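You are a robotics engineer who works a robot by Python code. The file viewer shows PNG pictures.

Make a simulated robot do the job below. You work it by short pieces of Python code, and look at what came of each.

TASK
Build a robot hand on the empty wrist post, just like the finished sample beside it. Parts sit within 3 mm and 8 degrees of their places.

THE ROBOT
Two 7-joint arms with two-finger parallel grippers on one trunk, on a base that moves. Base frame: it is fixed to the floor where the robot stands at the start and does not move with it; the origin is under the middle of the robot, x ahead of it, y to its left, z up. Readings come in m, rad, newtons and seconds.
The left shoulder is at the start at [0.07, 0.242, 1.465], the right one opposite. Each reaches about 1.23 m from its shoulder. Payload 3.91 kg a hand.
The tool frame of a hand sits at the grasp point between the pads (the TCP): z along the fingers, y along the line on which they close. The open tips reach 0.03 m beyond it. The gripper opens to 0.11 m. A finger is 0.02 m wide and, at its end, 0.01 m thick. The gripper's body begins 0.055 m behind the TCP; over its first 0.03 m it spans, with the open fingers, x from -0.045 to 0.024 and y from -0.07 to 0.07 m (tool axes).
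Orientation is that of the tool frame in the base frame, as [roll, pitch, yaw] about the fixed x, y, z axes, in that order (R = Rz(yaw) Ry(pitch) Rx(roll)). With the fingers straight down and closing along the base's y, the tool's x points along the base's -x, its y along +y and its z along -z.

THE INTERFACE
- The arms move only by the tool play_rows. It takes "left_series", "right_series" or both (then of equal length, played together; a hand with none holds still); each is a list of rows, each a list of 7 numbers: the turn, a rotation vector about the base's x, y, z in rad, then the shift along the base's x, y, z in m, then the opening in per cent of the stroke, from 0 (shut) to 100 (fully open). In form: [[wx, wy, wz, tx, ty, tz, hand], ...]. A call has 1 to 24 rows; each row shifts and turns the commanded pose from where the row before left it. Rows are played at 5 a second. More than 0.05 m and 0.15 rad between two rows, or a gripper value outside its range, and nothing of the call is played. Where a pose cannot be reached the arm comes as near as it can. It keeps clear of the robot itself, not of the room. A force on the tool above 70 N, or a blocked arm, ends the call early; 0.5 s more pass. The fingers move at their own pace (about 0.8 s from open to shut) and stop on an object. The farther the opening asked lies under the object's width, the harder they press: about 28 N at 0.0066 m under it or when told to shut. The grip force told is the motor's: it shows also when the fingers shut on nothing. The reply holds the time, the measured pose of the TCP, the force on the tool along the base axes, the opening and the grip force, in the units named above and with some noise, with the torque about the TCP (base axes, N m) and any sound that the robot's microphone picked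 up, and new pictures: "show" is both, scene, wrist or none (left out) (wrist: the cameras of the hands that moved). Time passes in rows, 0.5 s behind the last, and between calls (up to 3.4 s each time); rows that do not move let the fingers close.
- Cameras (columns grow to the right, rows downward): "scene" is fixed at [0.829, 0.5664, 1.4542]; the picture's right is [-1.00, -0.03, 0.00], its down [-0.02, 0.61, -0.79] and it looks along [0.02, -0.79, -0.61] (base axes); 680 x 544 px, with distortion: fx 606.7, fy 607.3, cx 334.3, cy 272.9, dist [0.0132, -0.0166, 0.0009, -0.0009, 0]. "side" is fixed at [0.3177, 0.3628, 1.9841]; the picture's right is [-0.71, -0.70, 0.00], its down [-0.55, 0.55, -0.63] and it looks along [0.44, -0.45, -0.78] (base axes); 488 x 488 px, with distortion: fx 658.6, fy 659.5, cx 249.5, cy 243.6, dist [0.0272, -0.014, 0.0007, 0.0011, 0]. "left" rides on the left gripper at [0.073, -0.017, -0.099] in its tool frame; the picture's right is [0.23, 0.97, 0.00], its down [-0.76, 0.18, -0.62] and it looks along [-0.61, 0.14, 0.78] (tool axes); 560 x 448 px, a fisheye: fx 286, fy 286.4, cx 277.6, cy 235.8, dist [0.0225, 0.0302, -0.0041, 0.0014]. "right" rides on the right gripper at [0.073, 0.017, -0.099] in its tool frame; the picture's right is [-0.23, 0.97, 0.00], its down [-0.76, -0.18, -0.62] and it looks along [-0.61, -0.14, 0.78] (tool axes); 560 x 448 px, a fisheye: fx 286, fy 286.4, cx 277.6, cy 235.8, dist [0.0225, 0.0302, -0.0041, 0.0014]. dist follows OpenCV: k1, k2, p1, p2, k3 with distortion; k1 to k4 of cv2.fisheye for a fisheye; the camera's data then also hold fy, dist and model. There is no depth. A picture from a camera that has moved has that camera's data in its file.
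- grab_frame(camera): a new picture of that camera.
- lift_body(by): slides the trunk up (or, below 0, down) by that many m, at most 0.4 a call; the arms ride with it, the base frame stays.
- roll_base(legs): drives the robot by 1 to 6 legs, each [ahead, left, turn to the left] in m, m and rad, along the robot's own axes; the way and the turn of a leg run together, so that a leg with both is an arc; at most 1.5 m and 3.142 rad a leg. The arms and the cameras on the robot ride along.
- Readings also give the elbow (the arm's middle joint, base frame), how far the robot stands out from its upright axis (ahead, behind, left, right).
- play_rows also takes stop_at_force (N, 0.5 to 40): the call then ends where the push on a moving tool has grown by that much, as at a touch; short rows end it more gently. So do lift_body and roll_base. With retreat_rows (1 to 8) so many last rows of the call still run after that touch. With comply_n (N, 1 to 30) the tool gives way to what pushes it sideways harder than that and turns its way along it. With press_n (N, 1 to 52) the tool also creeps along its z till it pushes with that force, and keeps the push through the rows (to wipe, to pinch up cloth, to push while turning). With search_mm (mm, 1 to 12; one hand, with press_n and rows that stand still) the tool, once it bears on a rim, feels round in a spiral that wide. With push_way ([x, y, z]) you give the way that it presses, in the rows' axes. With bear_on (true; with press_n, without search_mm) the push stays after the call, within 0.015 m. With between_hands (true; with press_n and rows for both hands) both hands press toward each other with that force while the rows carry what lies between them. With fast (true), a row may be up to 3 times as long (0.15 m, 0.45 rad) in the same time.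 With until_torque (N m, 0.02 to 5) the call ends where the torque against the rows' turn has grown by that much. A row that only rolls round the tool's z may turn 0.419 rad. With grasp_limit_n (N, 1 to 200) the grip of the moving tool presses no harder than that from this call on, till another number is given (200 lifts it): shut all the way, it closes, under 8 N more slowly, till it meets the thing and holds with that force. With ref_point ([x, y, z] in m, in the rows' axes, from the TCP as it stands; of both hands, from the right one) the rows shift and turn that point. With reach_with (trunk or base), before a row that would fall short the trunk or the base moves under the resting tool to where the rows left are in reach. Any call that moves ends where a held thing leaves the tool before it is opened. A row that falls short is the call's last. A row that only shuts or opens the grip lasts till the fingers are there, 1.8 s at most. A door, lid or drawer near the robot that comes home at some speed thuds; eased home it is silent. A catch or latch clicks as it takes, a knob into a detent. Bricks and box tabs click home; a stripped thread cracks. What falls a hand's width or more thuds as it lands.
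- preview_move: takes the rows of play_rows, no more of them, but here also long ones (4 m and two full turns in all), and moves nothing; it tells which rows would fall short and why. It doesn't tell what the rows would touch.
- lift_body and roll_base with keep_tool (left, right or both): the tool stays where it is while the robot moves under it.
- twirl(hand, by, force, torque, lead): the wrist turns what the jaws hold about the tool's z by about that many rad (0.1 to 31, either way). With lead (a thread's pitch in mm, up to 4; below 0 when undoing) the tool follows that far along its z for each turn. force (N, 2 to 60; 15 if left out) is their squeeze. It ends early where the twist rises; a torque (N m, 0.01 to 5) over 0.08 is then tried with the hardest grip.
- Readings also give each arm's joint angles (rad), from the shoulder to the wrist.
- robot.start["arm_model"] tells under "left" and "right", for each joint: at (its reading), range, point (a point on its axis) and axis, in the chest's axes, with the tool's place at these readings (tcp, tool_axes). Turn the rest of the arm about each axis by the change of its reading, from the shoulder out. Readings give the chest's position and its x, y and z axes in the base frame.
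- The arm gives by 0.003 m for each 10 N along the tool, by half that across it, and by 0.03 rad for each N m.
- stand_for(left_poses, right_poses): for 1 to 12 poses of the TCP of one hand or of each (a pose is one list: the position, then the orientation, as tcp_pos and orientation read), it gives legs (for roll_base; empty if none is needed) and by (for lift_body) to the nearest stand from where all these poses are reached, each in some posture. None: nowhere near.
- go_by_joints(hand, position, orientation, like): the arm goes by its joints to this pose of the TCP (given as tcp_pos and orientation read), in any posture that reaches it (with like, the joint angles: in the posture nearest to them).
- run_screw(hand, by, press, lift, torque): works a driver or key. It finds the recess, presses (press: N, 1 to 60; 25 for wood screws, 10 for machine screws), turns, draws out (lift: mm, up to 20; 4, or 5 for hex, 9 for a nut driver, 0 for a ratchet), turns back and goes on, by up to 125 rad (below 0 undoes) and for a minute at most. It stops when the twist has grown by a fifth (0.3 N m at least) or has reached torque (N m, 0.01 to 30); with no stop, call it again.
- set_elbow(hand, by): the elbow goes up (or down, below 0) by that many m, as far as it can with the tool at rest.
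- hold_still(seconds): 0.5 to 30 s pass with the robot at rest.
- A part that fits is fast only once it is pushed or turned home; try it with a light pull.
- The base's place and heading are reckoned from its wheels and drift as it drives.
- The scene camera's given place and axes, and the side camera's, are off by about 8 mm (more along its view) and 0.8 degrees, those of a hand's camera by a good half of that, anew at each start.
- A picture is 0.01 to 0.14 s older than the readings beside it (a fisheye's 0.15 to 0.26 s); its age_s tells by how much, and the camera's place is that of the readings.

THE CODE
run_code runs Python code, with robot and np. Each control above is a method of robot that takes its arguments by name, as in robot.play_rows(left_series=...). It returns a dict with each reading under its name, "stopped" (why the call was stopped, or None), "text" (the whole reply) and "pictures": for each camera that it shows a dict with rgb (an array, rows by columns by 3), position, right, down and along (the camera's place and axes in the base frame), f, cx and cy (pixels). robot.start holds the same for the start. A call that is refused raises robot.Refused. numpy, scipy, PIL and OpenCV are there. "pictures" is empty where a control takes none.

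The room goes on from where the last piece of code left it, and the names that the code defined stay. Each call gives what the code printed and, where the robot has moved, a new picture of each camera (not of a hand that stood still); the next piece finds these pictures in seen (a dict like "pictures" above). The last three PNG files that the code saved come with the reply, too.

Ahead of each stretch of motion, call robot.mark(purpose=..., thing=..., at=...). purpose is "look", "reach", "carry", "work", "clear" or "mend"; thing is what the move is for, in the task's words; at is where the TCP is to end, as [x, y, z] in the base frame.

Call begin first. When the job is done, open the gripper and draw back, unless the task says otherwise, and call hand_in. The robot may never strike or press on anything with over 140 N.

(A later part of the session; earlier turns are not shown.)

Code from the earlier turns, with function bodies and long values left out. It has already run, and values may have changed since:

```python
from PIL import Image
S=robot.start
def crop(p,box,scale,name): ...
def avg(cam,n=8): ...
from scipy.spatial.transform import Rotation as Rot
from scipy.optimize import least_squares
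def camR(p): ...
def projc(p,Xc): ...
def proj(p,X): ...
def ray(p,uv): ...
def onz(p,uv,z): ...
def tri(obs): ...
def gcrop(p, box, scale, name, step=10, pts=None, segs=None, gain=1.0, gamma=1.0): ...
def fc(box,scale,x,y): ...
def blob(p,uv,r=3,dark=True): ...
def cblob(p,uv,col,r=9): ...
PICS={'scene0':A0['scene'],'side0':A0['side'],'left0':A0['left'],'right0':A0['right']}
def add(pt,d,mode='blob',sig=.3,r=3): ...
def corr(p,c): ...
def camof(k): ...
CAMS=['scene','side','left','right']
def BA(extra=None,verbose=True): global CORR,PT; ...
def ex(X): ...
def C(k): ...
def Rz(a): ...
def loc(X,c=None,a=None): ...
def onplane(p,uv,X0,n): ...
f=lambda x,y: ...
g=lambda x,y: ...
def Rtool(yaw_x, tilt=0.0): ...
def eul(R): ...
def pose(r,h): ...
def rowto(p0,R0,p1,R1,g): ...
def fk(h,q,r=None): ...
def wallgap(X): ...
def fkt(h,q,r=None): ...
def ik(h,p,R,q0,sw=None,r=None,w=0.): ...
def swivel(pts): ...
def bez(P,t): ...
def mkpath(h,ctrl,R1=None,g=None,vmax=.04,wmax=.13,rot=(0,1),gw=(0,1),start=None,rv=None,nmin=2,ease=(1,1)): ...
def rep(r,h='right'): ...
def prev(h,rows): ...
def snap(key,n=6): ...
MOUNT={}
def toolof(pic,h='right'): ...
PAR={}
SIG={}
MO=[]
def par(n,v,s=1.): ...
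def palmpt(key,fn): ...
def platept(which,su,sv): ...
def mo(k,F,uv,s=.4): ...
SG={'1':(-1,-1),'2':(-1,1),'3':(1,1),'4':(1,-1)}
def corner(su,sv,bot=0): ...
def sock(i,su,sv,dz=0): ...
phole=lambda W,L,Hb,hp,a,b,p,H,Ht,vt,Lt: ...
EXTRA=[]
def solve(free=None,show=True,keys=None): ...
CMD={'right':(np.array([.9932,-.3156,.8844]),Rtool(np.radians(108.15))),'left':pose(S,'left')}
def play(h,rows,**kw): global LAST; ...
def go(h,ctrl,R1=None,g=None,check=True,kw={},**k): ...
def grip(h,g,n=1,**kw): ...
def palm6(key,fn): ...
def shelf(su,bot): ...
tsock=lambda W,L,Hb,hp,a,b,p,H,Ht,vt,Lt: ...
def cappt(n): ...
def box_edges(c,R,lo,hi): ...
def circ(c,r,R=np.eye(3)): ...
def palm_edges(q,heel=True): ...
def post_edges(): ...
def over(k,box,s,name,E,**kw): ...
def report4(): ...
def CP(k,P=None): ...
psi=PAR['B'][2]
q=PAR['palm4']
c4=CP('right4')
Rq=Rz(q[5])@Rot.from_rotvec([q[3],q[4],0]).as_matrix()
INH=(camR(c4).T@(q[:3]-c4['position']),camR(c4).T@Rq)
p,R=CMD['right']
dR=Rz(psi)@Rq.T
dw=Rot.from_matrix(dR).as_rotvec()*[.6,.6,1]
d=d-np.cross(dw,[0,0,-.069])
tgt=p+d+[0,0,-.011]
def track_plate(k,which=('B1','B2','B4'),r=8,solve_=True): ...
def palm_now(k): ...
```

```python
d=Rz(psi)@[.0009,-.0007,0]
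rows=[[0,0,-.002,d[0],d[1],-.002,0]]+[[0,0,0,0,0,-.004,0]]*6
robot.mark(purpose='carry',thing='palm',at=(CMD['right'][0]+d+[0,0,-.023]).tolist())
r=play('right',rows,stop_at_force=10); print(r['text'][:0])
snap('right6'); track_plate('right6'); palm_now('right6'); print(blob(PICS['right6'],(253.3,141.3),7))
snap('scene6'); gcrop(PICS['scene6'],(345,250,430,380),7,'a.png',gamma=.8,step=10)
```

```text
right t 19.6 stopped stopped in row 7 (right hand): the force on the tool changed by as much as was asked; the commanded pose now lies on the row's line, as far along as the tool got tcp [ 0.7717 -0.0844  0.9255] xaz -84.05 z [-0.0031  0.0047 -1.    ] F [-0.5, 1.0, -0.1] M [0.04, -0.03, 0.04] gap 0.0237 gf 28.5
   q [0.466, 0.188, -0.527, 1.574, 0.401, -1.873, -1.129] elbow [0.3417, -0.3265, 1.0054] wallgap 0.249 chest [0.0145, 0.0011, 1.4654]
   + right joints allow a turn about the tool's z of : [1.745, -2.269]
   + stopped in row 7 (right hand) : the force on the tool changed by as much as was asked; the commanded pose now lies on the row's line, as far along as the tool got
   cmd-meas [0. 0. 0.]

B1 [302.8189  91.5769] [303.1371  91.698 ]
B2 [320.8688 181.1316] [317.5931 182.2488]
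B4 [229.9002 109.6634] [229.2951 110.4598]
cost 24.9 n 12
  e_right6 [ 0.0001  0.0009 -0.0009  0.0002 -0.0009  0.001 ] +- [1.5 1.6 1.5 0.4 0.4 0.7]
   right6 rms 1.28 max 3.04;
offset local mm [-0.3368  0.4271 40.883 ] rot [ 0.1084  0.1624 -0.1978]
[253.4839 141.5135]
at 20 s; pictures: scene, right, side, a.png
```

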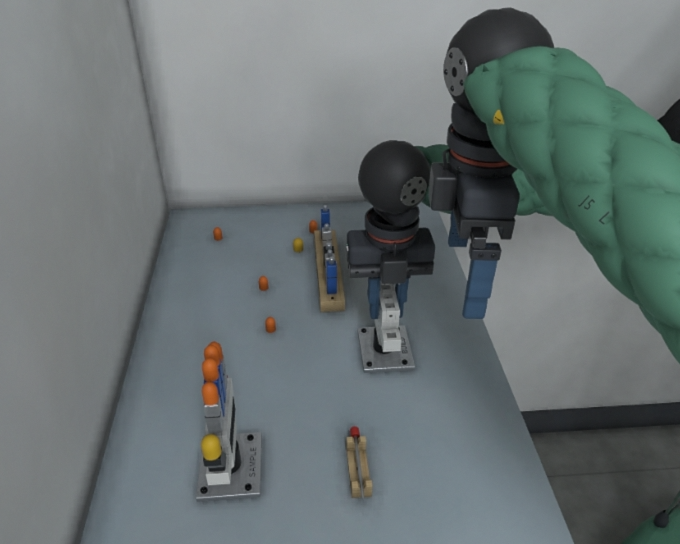

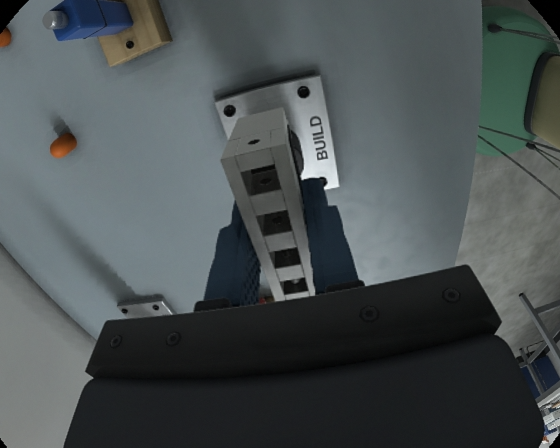

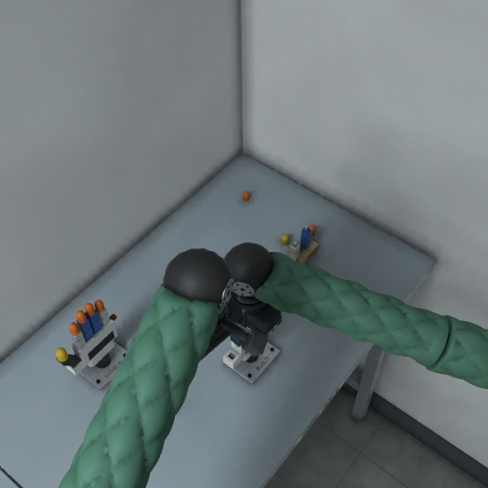

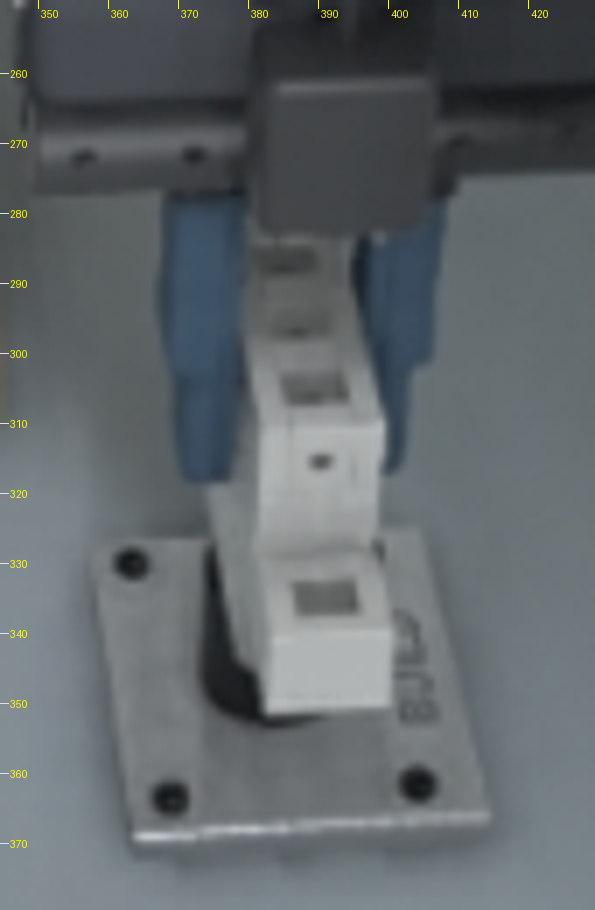

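```python
robot.mark(purpose='work',thing='palm',at=(CMD['right'][0]+[0,0,-.001]).tolist())
r=play('right',[[0,0,0,0,0,0,0]]*4,press_n=25)
snap('right7');snap('scene7');snap('left7')
print(blob(PICS['right7'],(253.3,141.3),7))
for k in('right6','right7'): print(blob(PICS[k],(303,91.7),8),blob(PICS[k],(229.3,110.5),8))
for k in('scene6','scene7'): print(blob(PICS[k],(390.3,315.5),2))
par('palmS',[*PAR['Sm'],.932,0,0,psi],[1,1,1,.002,.002,1])
for k,fn,uv in [('scene0',shelf(1,0),(205.3,473.6)),('scene0',shelf(-1,0),(228,472.3)),('scene0',shelf(1,1),(207.7,485)),('scene0',shelf(-1,1),(229.7,483.5)),('side0',shelf(-1,1),(75,374.8)),('side0',corner(-1,-1,1),(117.5,335)),('left0',shelf(-1,1),(313.5,273.5)),('left0',corner(-1,-1,1),(248.5,267.5))]:
    mo(k,palm6('palmS',fn),uv,.5)
EXTRA.append(lambda P:np.r_[(P['palmS'][:2]-P['Sm'])/.0004,(P['palmS'][5]-P['B'][2])/.005])
solve(free=['palmS'],keys=['scene0','side0','left0'])
print('sample palm bottom above table',PAR['palmS'][2]-PAR['pd'][7]-PAR['zt'])
track_plate('right7',('B1','B4')); palm_now('right7')
```

```text
right t 20.6 stopped None tcp [ 0.7717 -0.0845  0.9255] xaz -84.05 z [-0.0011  0.0049 -1.    ] F [-5.4, -1.3, 26.0] M [-0.01, 0.23, -0.05] gap 0.0237 gf 27.8
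   q [0.469, 0.188, -0.527, 1.562, 0.403, -1.868, -1.131] elbow [0.3416, -0.3271, 1.0034] wallgap 0.248 chest [0.0106, 0.002, 1.4649]
   + left_mean force : [0.06, 0.19, -0.23]
   + right_mean force : [-3.03, -0.9, 16.94]
   + right joints allow a turn about the tool's z of : [1.745, -2.269]
   cmd-meas [0. 0. 0.]
[253.4841 141.5157]
[303.1371  91.698 ] [229.2951 110.4598]
[303.2206  91.8071] [229.3521 110.4596]
[390.3413 315.4748]
[390.4907 315.4784]
cost 11.0 n 119
  palmS [ 0.9718  0.127   0.9318  0.0002 -0.0002  0.1073] +- [0.3 0.3 0.5 1.9 2.  3.8]
   scene0 rms 0.18 max 0.51;   side0 rms 0.18 max 0.69;   left0 rms 0.32 max 1.06;
sample palm bottom above table [0.0415]
B1 [302.8221  91.7613] [303.2206  91.8071]
B4 [229.9221 109.8316] [229.3521 110.4596]
cost 1.6 n 13
  e_right7 [ 0.0001 -0.0002  0.0004 -0.     -0.0013  0.0021] +- [1.5 1.5 1.5 0.3 0.5 0.8]
   right7 rms 0.13 max 0.17;
offset local mm [ 0.0596  0.649  39.7445] rot [ 0.0992  0.1366 -0.2873]
at 21 s; pictures: scene, side
```

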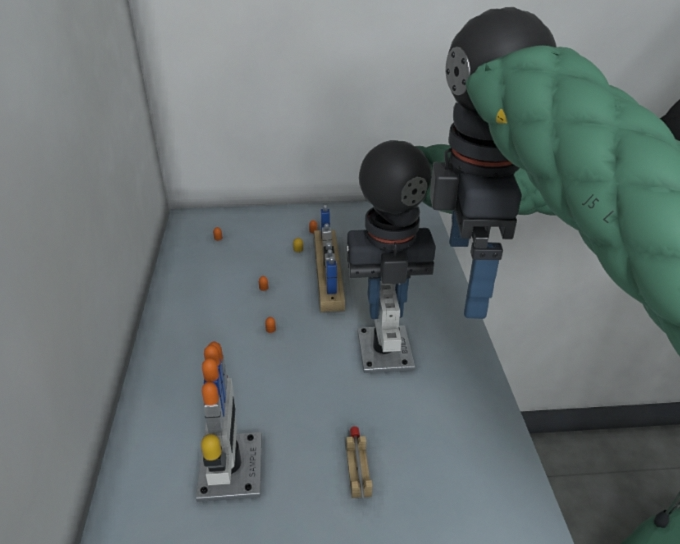

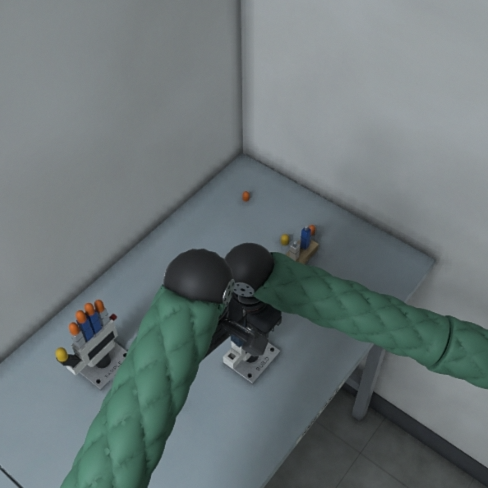

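```python
PICS['right0']['tool']=pose(S,'right');PICS['left0']['tool']=pose(S,'left')
m0=np.array([.073,.017,-.099])
for k in PICS:
    if k.startswith('right'):
        p,R=PICS[k]['tool']; c=PICS[k]
        s=f"{k} given-read base {(c['position']-p-R@m0)*1000} rot {Rot.from_matrix(camR(c)@MOUNT['right'][1].T@R.T).as_rotvec()*1000}"
        if 'e_'+k in PAR: s+=f" | fitted cam in read tool {R.T@(CP(k)['position']-p)*1000}"
        print(s)
gcrop(PICS['right2'],(170,160,400,320),5,'a.png',gamma=.7,step=10)
gcrop(PICS['right7'],(0,0,190,100),6,'b.png',gamma=.7,step=10)
gcrop(PICS['right5'],(40,0,190,80),7,'c.png',gamma=.7,step=10)
```

```text
right0 given-read base [ 0.5726  0.8261 -2.9728] rot [-0. -0. -0.] | fitted cam in read tool [ 78.6187  19.1208 -98.8628]
right1 given-read base [ 1.1425  1.2292 -2.7478] rot [-2.3936  0.4154 -2.1266] | fitted cam in read tool [  81.8597   19.8229 -100.3167]
right2 given-read base [ 1.891   0.3235 -2.6106] rot [-1.0286 -1.5008 -3.217 ] | fitted cam in read tool [ 78.9847  19.1845 -97.3819]
right2b given-read base [ 1.891   0.3235 -2.6106] rot [-1.0286 -1.5008 -3.217 ]
right3 given-read base [ 1.3099  0.8924 -2.8721] rot [-0.879  -2.0828 -4.3592] | fitted cam in read tool [ 79.2226  19.3282 -98.39  ]
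right4 given-read base [ 1.7268 -0.8273 -1.6014] rot [ 0.2151  0.0957 -0.6111] | fitted cam in read tool [  81.5595   16.5591 -101.3915]
right5 given-read base [ 0.0529  0.0384 -1.8237] rot [ 1.1283 -0.6693 -0.8204] | fitted cam in read tool [  80.1921   17.7596 -101.505 ]
right6 given-read base [ 1.5384 -0.0665 -1.5775] rot [ 1.5905 -0.7916 -1.2855] | fitted cam in read tool [ 79.805   16.6393 -98.9084]
right7 given-read base [ 1.6354 -0.0461 -1.5438] rot [ 1.2448  0.7437 -1.2501] | fitted cam in read tool [ 79.4342  16.2309 -97.8061]
at 21 s; pictures: a.png, b.png, c.png
```

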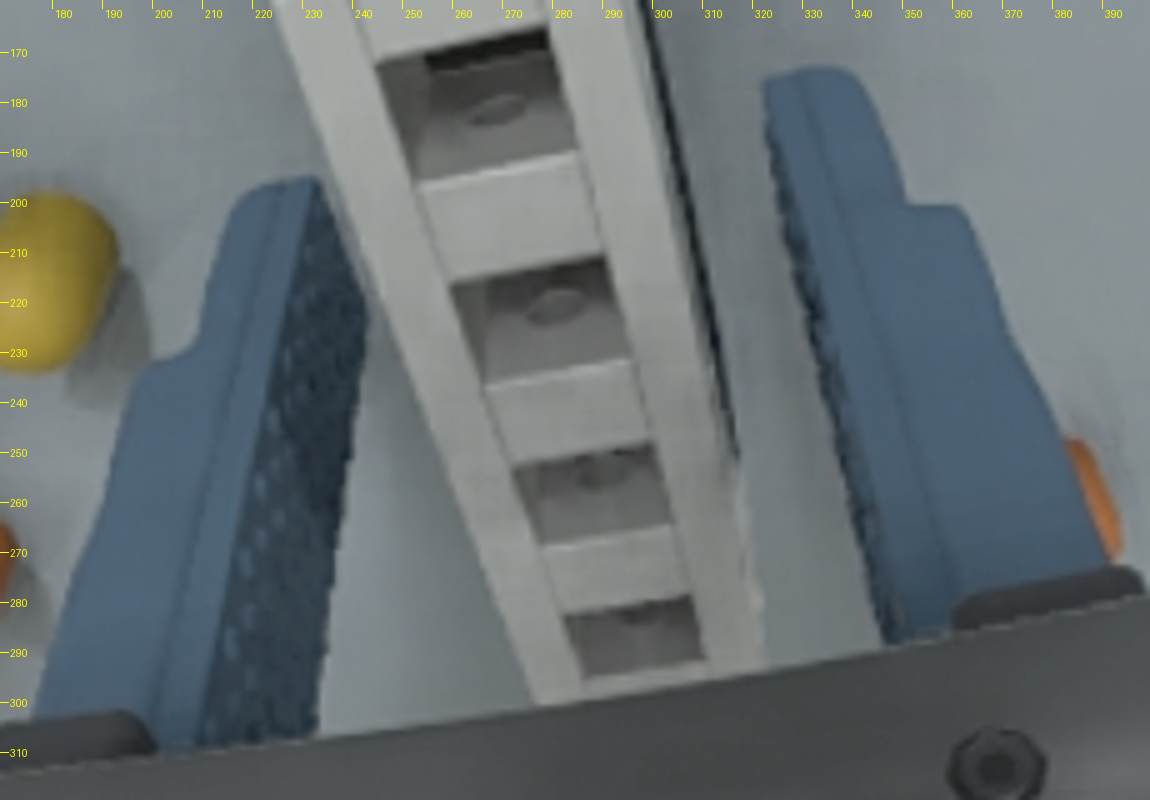

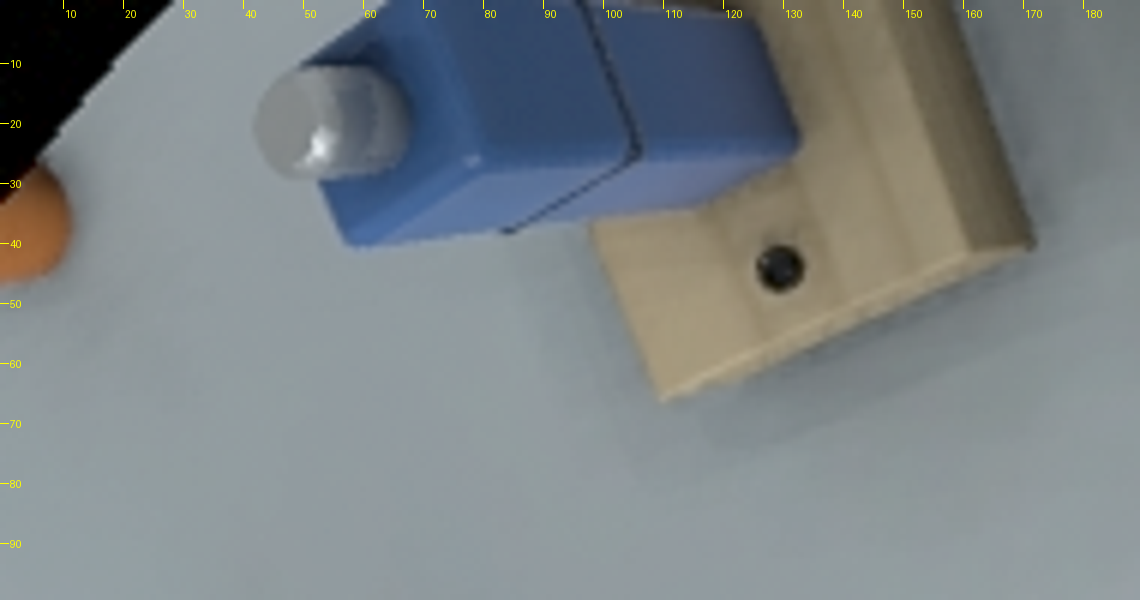

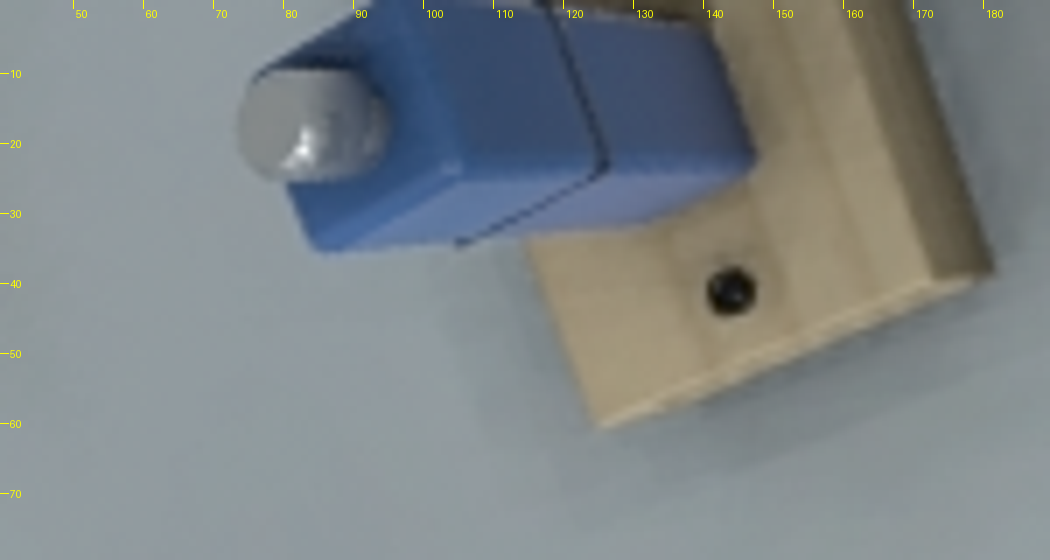

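```python
a=gcrop(PICS['right0'],(150,195,210,255),9,'t1.png',gamma=.6,step=5)
b=gcrop(PICS['right0'],(370,150,430,210),9,'t2.png',gamma=.6,step=5)
c=gcrop(PICS['right1'],(195,185,255,245),9,'t3.png',gamma=.6,step=5)
d=gcrop(PICS['right1'],(315,160,375,220),9,'t4.png',gamma=.6,step=5)
def tile(ims,n,name):
    w=max(i.width for i in ims);h=max(i.height for i in ims); T=Image.new('RGB',(w*n,h*((len(ims)+n-1)//n)))
    for i,m in enumerate(ims): T.paste(m,(w*(i%n),h*(i//n)))
    T.save(name)
import os
for t in('t1','t2','t3','t4'): os.remove(t+'.png')
tile([a,b,c,d],2,'a.png')
```

```text
at 21 s; pictures: a.png
```

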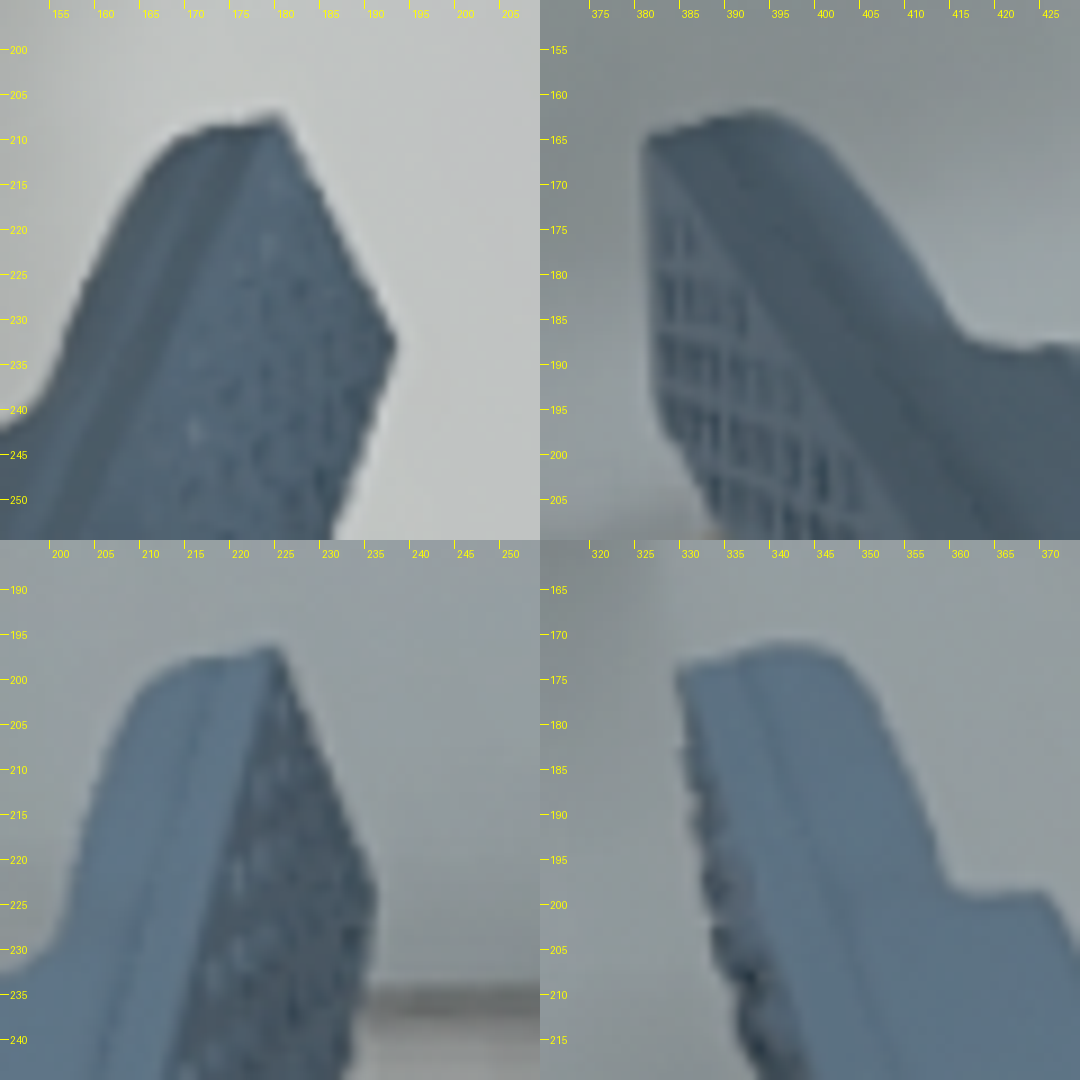

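```python
cI=CP('right2')
Rm0=MOUNT['right'][1]@Rot.from_rotvec(PAR['cam_right'][:3]).as_matrix()
TP=[(1,-1,.1100,(180.7,207)),(-1,-1,.1100,(193.6,232.7)),(1,1,.1100,(381,164.7)),(-1,1,.1100,(382.4,196)),(1,-1,.0547,(225.6,196)),(-1,-1,.0547,(236.5,223.5)),(1,1,.0547,(329.4,173.3)),(-1,1,.0547,(334,204.5)),(1,-1,.0464,(233,195)),(-1,-1,.0464,(243,222)),(1,1,.0464,(322,175))]
def f_(x):
    R=Rm0@Rot.from_rotvec(x[3:6]).as_matrix()
    X=np.array([[a*x[6],b*(g_/2+x[7]),.03] for a,b,g_,uv in TP])
    e=(projc(cI,(X-x[:3])@R)-np.array([t[3] for t in TP])).ravel()/.5
    return np.r_[e,x[3:6]/.003,(x[6]-.01)/.001,x[7]/.0005]
s=least_squares(f_,[.073,.017,-.099,0,0,0,.01,0]); print(s.x,s.fun)
TM=(s.x[:3].copy(),Rm0@Rot.from_rotvec(s.x[3:6]).as_matrix())
print('palm in true tool',TM[0]+TM[1]@INH[0],np.degrees(Rot.from_matrix(TM[1]@INH[1]@np.array([[0,-1,0],[-1,0,0],[0,0,-1.]])).as_rotvec()))
def truetool(k):
    c=CP(k); R=camR(c)@TM[1].T; return c['position']-R@TM[0],R
for k in('right1','right2','right3','right4','right5','right7'): print(k,(truetool(k)[0]-PICS[k]['tool'][0])*1000,Rot.from_matrix(truetool(k)[1]@PICS[k]['tool'][1].T).as_rotvec()*1000)
```

```text
[ 0.0796  0.0172 -0.1006  0.0002 -0.      0.0005  0.0096  0.0007] [-0.4859 -0.3899  0.039  -0.1407  0.2008 -0.1569 -0.1446 -1.0755 -0.1332 -0.0979  0.264   0.3821  0.2387  1.3447  0.3024 -0.1016 -0.474  -1.4299  0.9484
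  0.5892 -0.7426  0.9839  0.0753 -0.0071  0.1608 -0.4192  1.4777]
palm in true tool [ 0.0025 -0.0001 -0.0073] [-0.0806  0.2703 -0.0338]
right1 [ 1.8476  2.6056 -0.0839] [-3.1307 -0.0494  0.1799]
right2 [ 1.8679 -0.1294 -3.1763] [-0.9162 -2.0722 -4.9981]
right3 [ 1.993   0.1278 -2.1455] [-1.1885 -1.73   -3.9004]
right4 [ 0.9976 -1.811   0.8002] [ 0.4456 -1.0531 -0.4631]
right5 [-0.2939 -0.4784  1.0018] [ 1.6648 -0.7125 -1.5213]
right7 [ 0.991   0.4307 -2.7264] [ 1.3944  0.5378 -1.2327]
at 21 s; pictures: none, as the robot has not moved
```

```python
Rb=Rtool(psi-np.pi/2)
rc=(PAR['R1']+PAR['R2'])/2; vv=Rz(psi)[:,1]; uu=Rz(psi)[:,0]
RK={i:np.r_[(rc+vv*(3-i)*.04)[:2],.839] for i in range(1,6)}; print(RK)
p=CMD['right'][0]
robot.mark(purpose='clear',thing='palm',at=(p+[0,0,.05]).tolist())
play('right',[[0,0,0,0,0,0,36],[0,0,0,0,0,.012,36],[0,0,0,0,0,.03,36]])
tgt=RK[2]+[0,0,.041]; p=CMD['right'][0]
robot.mark(purpose='reach',thing='grey finger',at=tgt.tolist())
go('right',[p+[.005,-.01,.03],tgt+[-.005,.01,.13],tgt+[0,0,.10],tgt],Rb,32,vmax=.035,ease=(0,1))
snap('right8'); print(truetool('right8') if 0 else '')
gcrop(PICS['right8'],(170,40,390,300),4,'a.png',gamma=.7,step=10)
```

```text
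{1: array([ 0.8561, -0.1992,  0.839 ]), 2: array([ 0.8604, -0.239 ,  0.839 ]), 3: array([ 0.8647, -0.2788,  0.839 ]), 4: array([ 0.869 , -0.3185,  0.839 ]), 5: array([ 0.8734, -0.3583,  0.839 ])}
right t 21.9 stopped None tcp [ 0.7731 -0.0833  0.9545] xaz -84.05 z [-0.0029  0.0027 -1.    ] F [-0.4, -0.1, 0.5] M [0.0, -0.01, -0.02] gap 0.0394 gf 0.1
   q [0.485, 0.192, -0.522, 1.611, 0.417, -1.925, -1.115] elbow [0.3471, -0.3268, 1.0053] wallgap 0.248 chest [0.0153, 0.0017, 1.4638]
   + right joints allow a turn about the tool's z of : [1.745, -2.269]
   cmd-meas [-1.4 -1.2 13. ]
9 rows: every row is in reach
right t 24.1 stopped None tcp [ 0.8619 -0.24    0.8719] xaz -84.05 z [ 0.0031  0.0053 -1.    ] F [2.5, -2.0, 9.5] M [-0.2, 0.1, 0.02] gap 0.0341 gf 0.0
   q [0.559, 0.3, -0.459, 1.288, 0.482, -1.684, -1.344] elbow [0.3761, -0.3883, 1.0409] wallgap 0.183 chest [0.013, 0.0001, 1.4651]
   + right joints allow a turn about the tool's z of : [3.316, -1.92]
   cmd-meas [-1.4886  1.0022  8.1   ]
at 24 s; pictures: scene, right, side, a.png
```

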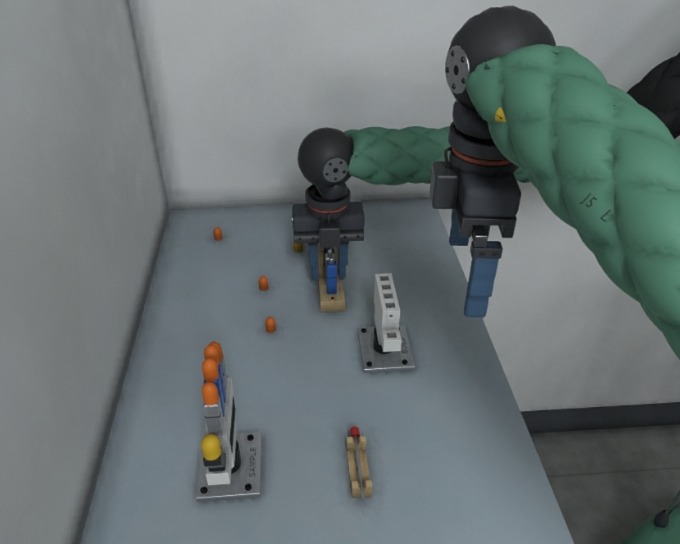

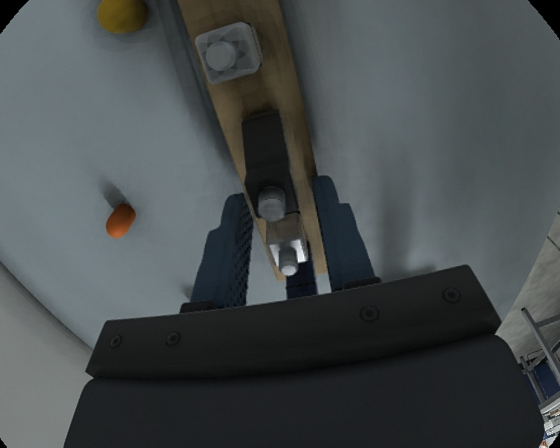

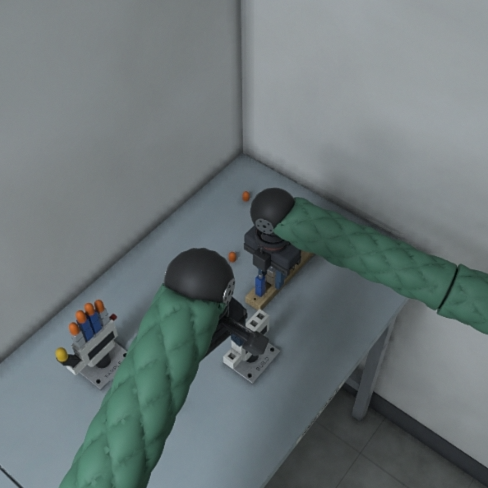

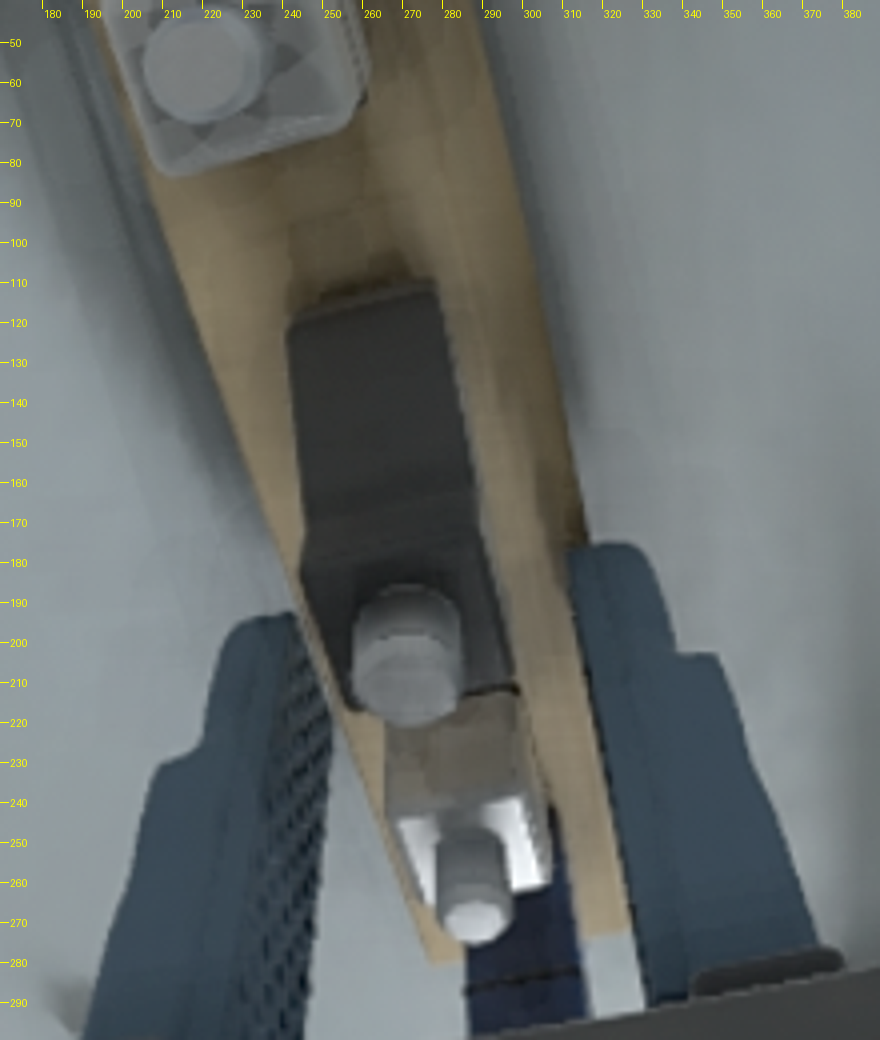

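```python
CMD['right']=(CMD['right'][0]-np.array([-.0014,-.0012,.013]),CMD['right'][1])
# finger model: half u, half v, groove z, top z, peg top z (above the shoulder)
par('fd',[.0075,.008],.002); par('gz',[.024,.044,.053],.01); par('bz',[.032,.058,.067],.01); par('zr',.839,.003)
for i in range(1,6): par('F%d'%i,RK[i][:2],.003)
def fpt(i,su,sv,lev):
    def F(P):
        z=P['gz' if i in(2,4) else 'bz']; return np.r_[P['F%d'%i],P['zr'][0]+(z[lev] if lev>=0 else 0)]+Rz(P['B'][2])@np.array([su*P['fd'][0],sv*P['fd'][1],0])
    return F
for k,i,su,sv,lev,uv,s_ in [('right2',4,-1,1,0,(52.5,198.3),.7),('right2',4,1,1,0,(73,195.3),.7),('right2',4,1,-1,0,(82.7,219),.7),('right2',4,0,0,2,(42,238),.7),
   ('right2',5,-1,1,0,(74.5,258.7),.7),('right2',5,1,1,0,(93,258.3),.7),('right2',5,1,-1,0,(102.7,276.5),.7),('right2',5,0,0,2,(66,306.8),.7),('right2',5,1,-1,1,(87.5,302.5),1),('right2',5,-1,1,1,(58,285.5),1),('right2',5,1,-1,-1,(121,241),1),('right2',5,1,1,-1,(114,226),1),
   ('right2',2,1,1,0,(20.3,49.5),.7),('right2',2,1,-1,0,(29.3,82.5),.7),('right2',2,1,-1,-1,(60.5,71),1),('right2',2,1,1,-1,(54,43.5),1),
   ('right1',4,1,1,0,(106,28.3),.7),('right1',4,1,-1,0,(110.5,52.3),.7),('right1',4,0,0,2,(74,47),.7),('right1',5,1,1,0,(112.3,89.3),.7),('right1',5,1,-1,0,(118,111.5),.7),('right1',5,0,0,2,(79.5,116.7),.7),
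   ('right7',1,-1,1,0,(106,25.3),.7),('right7',1,1,1,0,(83.5,38.3),.7),('right7',1,0,0,2,(48.5,20.5),.7),('right7',1,1,1,1,(57.5,41),1),('right7',1,-1,1,-1,(133,24.5),1),
   ('right5',1,-1,1,0,(126,23.5),.7),('right5',1,1,1,0,(104.5,34.7),.7),('right5',1,0,0,2,(79,18),.7),('right5',1,1,1,1,(85,36),1),
   ('right8',4,0,0,2,(218.5,56),.7),('right8',4,1,1,1,(210,85),1.),('right8',4,-1,1,1,(256,72),1.),('right8',2,0,0,2,(288,269.7),.5),('right8',2,1,-1,1,(266.3,243),1),('right8',2,-1,-1,1,(301,237.5),1),('right8',2,-1,1,1,(307.5,261),1),('right8',2,-1,-1,0,(299.3,211.3),.7),('right8',1,1,-1,0,(285.7,287),.7),('right8',1,-1,-1,0,(314.5,282.3),.7)]:
    mo(k,fpt(i,su,sv,lev),uv,s_)
mo('right7',lambda P:P['R1'],blob(PICS['right7'],(129.3,44),6),.4); mo('right5',lambda P:P['R1'],blob(PICS['right5'],(144,41.3),6),.4)
mo('right7',cappt('C4'),cblob(PICS['right7'],(63,146),None,20),1.); mo('right8',cappt('C4'),cblob(PICS['right8'],(121,221),None,22),1.)
MO[:]=[m for m in MO if m[0]!='right6']; PAR.pop('e_right6')
par('e_right8',np.zeros(6),np.array([.002]*3+[.0015]*3))
EXTRA.append(lambda P:(P['R1'][2]-P['zr'][0]-.0005)/.0005)
solve(show=['cam_right','fd','gz','bz','zr','zt','F1','F2','F3','F4','F5','e_right8','C4','R1','R2','B','plate'])
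pt,Rt=truetool('right8'); print('true tool',pt,'finger 2 in tool mm',Rt.T@(np.r_[PAR['F2'],PAR['zr']]-pt)*1000)
```

```text
cost 423.8 n 650
  cam_right [-0.007  -0.0007  0.0089 -0.001  -0.004  -0.006 ] +- [3.6 3.3 2.3 0.7 1.5 1.8]
  zt [0.8162] +- [2.6]
  plate [0.0261 0.0362 0.0089] +- [0.1 0.1 1.6]
  B [ 0.7727 -0.0872  0.1092] +- [0.7 0.8 2.9]
  R1 [ 0.8535 -0.1812  0.8396] +- [0.7 0.7 2.2]
  R2 [ 0.8753 -0.3766  0.8387] +- [0.8 0.8 2.3]
  C4 [ 0.9503 -0.1278] +- [1. 1.]
  fd [0.0076 0.0077] +- [0.1 0.1]
  gz [0.0257 0.0433 0.0531] +- [0.5 0.7 0.6]
  bz [0.0341 0.0562 0.0661] +- [0.6 0.7 0.6]
  zr [0.8395] +- [2.1]
  F1 [ 0.8557 -0.1991] +- [0.6 0.7]
  F2 [ 0.8602 -0.2388] +- [0.6 0.7]
  F3 [ 0.8647 -0.2788] +- [3. 3.]
  F4 [ 0.8694 -0.3185] +- [0.7 0.6]
  F5 [ 0.8737 -0.3584] +- [0.7 0.7]
  e_right8 [-0.0011  0.0009 -0.0015 -0.0006  0.0006  0.0002] +- [2.1 2.  2.1 0.9 0.9 0.9]
   left0 rms 0.30 max 1.02;   left4 rms 0.43 max 1.12;   right0 rms 0.10 max 0.25;   right1 rms 0.42 max 0.98;   right2 rms 0.41 max 1.30;   right3 rms 0.26 max 0.51;   right4 rms 0.37 max 1.45;   right5 rms 0.35 max 0.73;   right7 rms 0.43 max 0.97;   right8 rms 25.07 max 88.37;   scene0 rms 0.20 max 0.55;   scene1 rms 0.37 max 1.10;   scene4 rms 0.22 max 0.43;   side0 rms 0.16 max 0.60;   side1 rms 0.40 max 1.20;
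true tool [ 0.8626 -0.2398  0.8717] finger 2 in tool mm [-1.0003  2.3067 32.1789]
at 24 s; pictures: none, as the robot has not moved
```

```python
for i,m in enumerate(MO):
    if m[0]=='right8' and abs(m[2][0]-121)<4: MO[i]=(m[0],cappt('C2'),m[2],m[3])
solve(show=['cam_right','zr','zt','F2','e_right8','C2','C4'])
pt,Rt=truetool('right8'); print('finger 2 in tool mm',Rt.T@(np.r_[PAR['F2'],PAR['zr']]-pt)*1000)
psi=PAR['B'][2]; Rb=Rtool(psi-np.pi/2)
tgt=CMD['right'][0]+[-.0019,0,.0125]
robot.mark(purpose='mend',thing='grey finger',at=tgt.tolist())
play('right',[[0,0,.003,-.0005,0,.008,30],[0,0,0,-.0014,0,.0045,26]])
snap('right9'); gcrop(PICS['right9'],(200,130,360,290),6,'a.png',gamma=.7,step=10)
par('e_right9',np.zeros(6),np.array([.002]*3+[.0015]*3))
def finger_edges(i,P=None):
    P=P or PAR; z=P['gz' if i in(2,4) else 'bz']; c=np.r_[P['F%d'%i],P['zr']]; R=Rz(psi); a,b=P['fd']
    return box_edges(c,R,(-a,-b,0),(a,b,z[1]))+box_edges(c,R,(-a,-b,z[0]),(a,b,z[0]))+circ(c+[0,0,z[2]],.003)
over('right9',(170,20,360,290),4,'b.png',finger_edges(2)+finger_edges(4),gamma=.7)
```

```text
cost 96.8 n 650
  cam_right [-0.0071  0.0004  0.0097 -0.001  -0.0037 -0.006 ] +- [3.5 3.3 2.3 0.7 1.5 1.8]
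  zt [0.8167] +- [2.6]
  C2 [ 0.9742 -0.2319] +- [0.8 0.7]
  C4 [ 0.9492 -0.127 ] +- [1. 1.]
  zr [0.8395] +- [2.1]
  F2 [ 0.8604 -0.2391] +- [0.6 0.7]
  e_right8 [ 0.0001  0.0001  0.0003 -0.0007  0.0002  0.0005] +- [1.9 1.9 1.9 0.9 0.9 0.9]
   left0 rms 0.28 max 0.96;   left4 rms 0.42 max 1.11;   right0 rms 0.14 max 0.31;   right1 rms 0.41 max 0.97;   right2 rms 0.39 max 1.13;   right3 rms 0.21 max 0.45;   right4 rms 0.33 max 1.46;   right5 rms 0.35 max 0.77;   right7 rms 0.28 max 0.85;   right8 rms 0.69 max 1.71;   scene0 rms 0.19 max 0.55;   scene1 rms 0.37 max 1.13;   scene4 rms 0.22 max 0.45;   side0 rms 0.17 max 0.57;   side1 rms 0.39 max 1.19;
finger 2 in tool mm [-0.7656  2.1238 31.8712]
right t 25.1 stopped None tcp [ 0.8591 -0.2399  0.88  ] xaz -83.42 z [ 0.0005  0.0011 -1.    ] F [-1.0, 0.5, -0.5] M [0.02, 0.01, 0.0] gap 0.0286 gf 0.1
   q [0.552, 0.298, -0.445, 1.312, 0.473, -1.707, -1.354] elbow [0.3709, -0.3854, 1.0415] wallgap 0.187 chest [0.0153, -0.0012, 1.4649]
   + right joints allow a turn about the tool's z of : [3.316, -1.92]
   cmd-meas [ 0.8114  2.1022 -0.5   ]
at 25 s; pictures: scene, right, side, a.png, b.png
```

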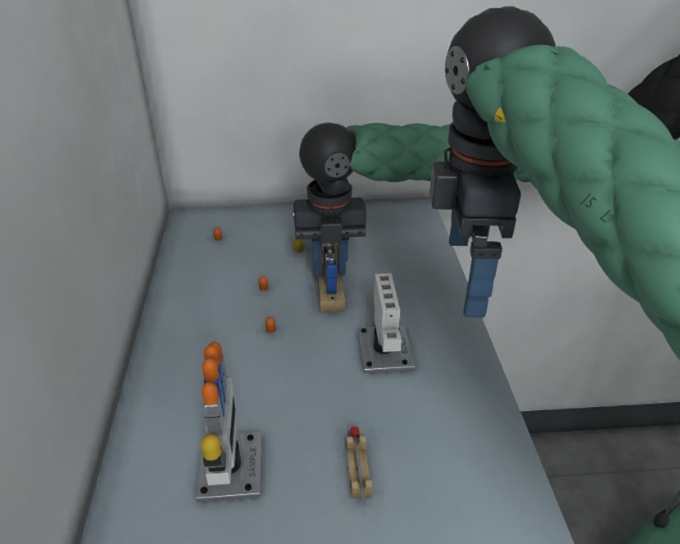

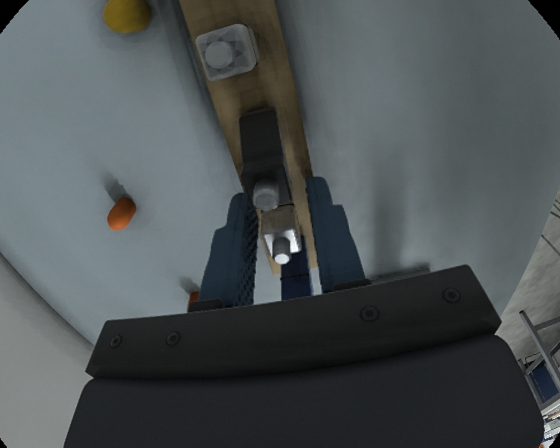

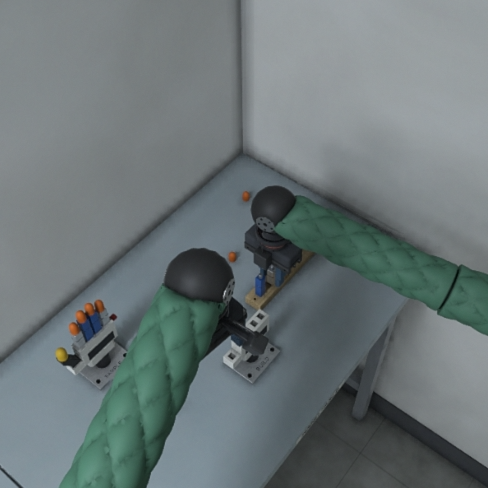

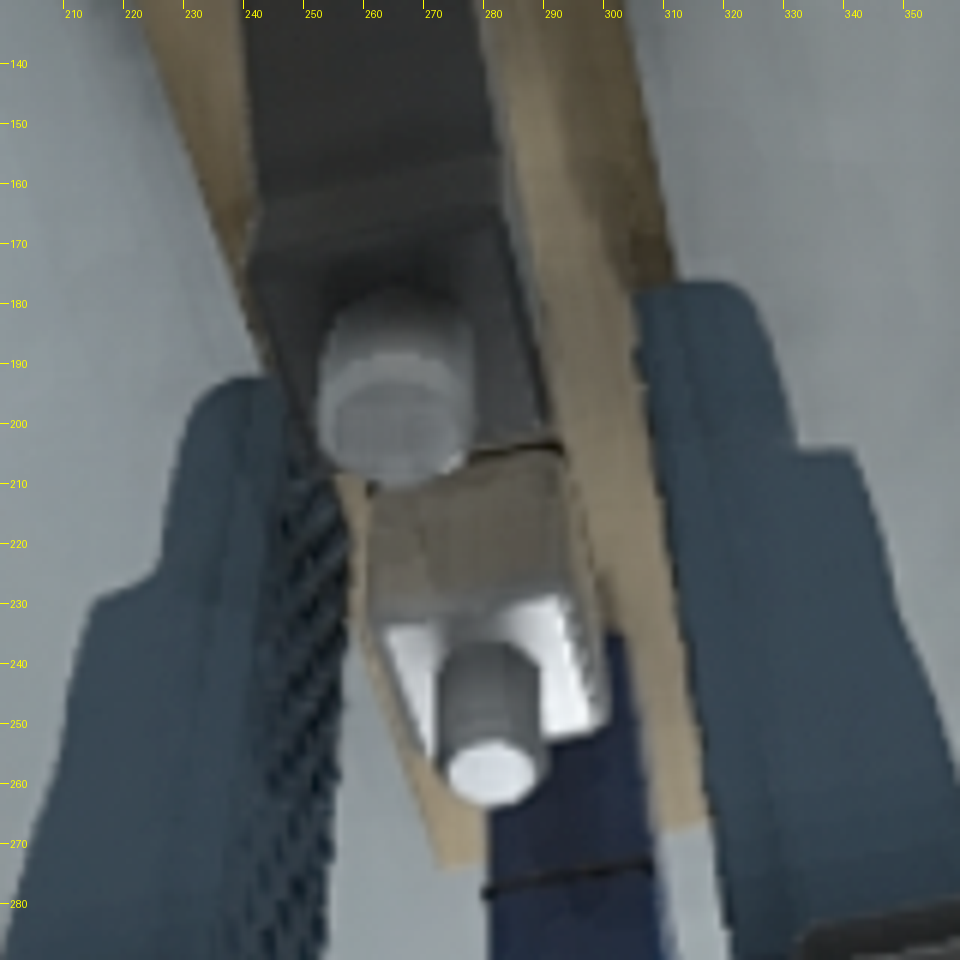

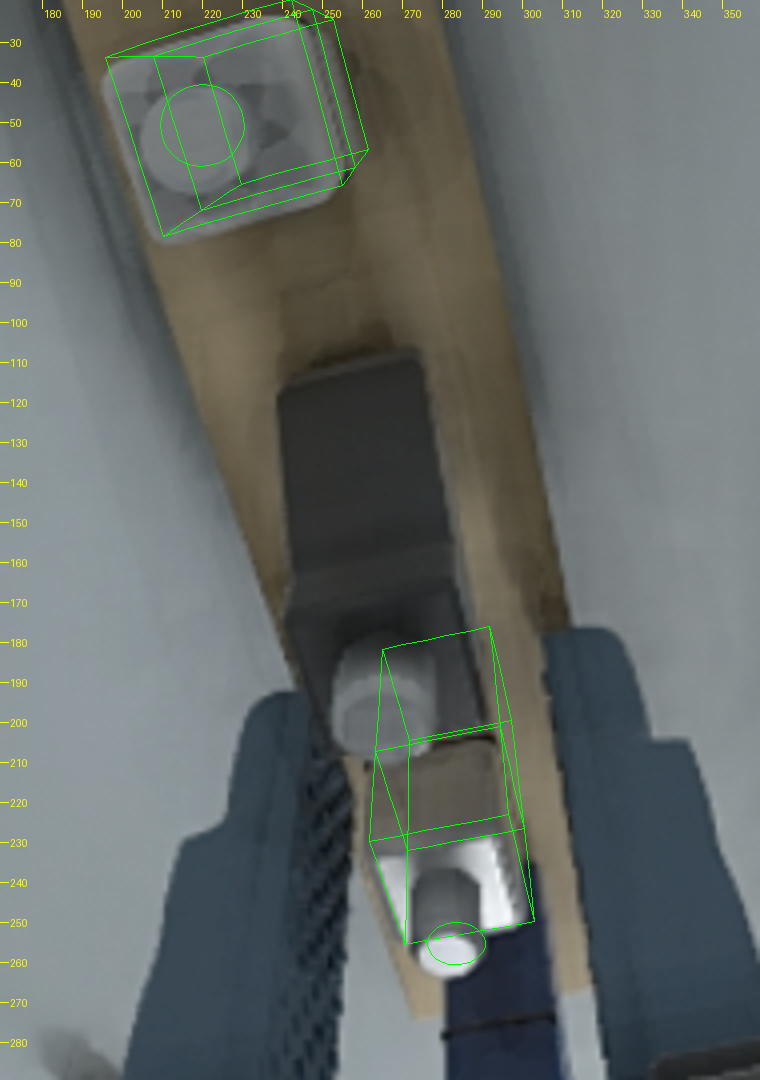

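```python
def fitcam(k,obs):
    if 'e_'+k not in PAR: par('e_'+k,np.zeros(6),np.array([.002]*3+[.002]*3))
    for F,uv,s_ in obs: mo(k,F,uv,s_)
    solve(free=['e_'+k],keys=[k])
fitcam('right9',[(fpt(2,0,0,2),(281.3,258.5),.5),(fpt(2,-1,-1,0),(293,203.7),.7),(fpt(2,1,-1,0),(261,211),.7),(fpt(1,1,-1,0),(279.8,278.3),.7),(fpt(1,-1,-1,0),(308.3,273.7),.7),(fpt(4,0,0,2),(217,54),1.)])
pt,Rt=truetool('right9'); o=Rt.T@(np.r_[PAR['F2'],PAR['zr']]-pt); print('finger 2 in tool mm',o*1000, 'true-cmd',(pt-CMD['right'][0])*1000)
assert abs(o[1])<.001
robot.mark(purpose='reach',thing='grey finger',at=CMD['right'][0].tolist())
r=grip('right',0)
snap('right10'); gcrop(PICS['right10'],(200,130,360,290),6,'a.png',gamma=.7,step=10)
```

```text
cost 3.0 n 22
  e_right9 [ 0.0004  0.0006 -0.0004  0.0009 -0.0012  0.0002] +- [1.9 1.9 1.9 0.3 0.3 0.4]
   right9 rms 0.43 max 1.00;
finger 2 in tool mm [-0.259  -0.3863 38.2791] true-cmd [ 0.2281 -1.7228 -1.7623]
right t 25.9 stopped None tcp [ 0.8593 -0.2398  0.8804] xaz -83.42 z [-0.0017  0.0008 -1.    ] F [-0.6, 0.5, 0.4] M [0.02, -0.03, -0.01] gap 0.0153 gf 28.1
   q [0.553, 0.298, -0.445, 1.311, 0.473, -1.709, -1.354] elbow [0.3701, -0.3879, 1.0385] wallgap 0.184 chest [0.0153, -0.0012, 1.4649]
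   + left_mean force : [-0.03, 0.04, -0.12]
   + right_mean force : [-0.19, -0.07, 0.13]
   + right joints allow a turn about the tool's z of : [3.316, -1.92]
   cmd-meas [ 0.6114  2.0022 -0.9   ]
at 26 s; pictures: scene, right, side, a.png
```

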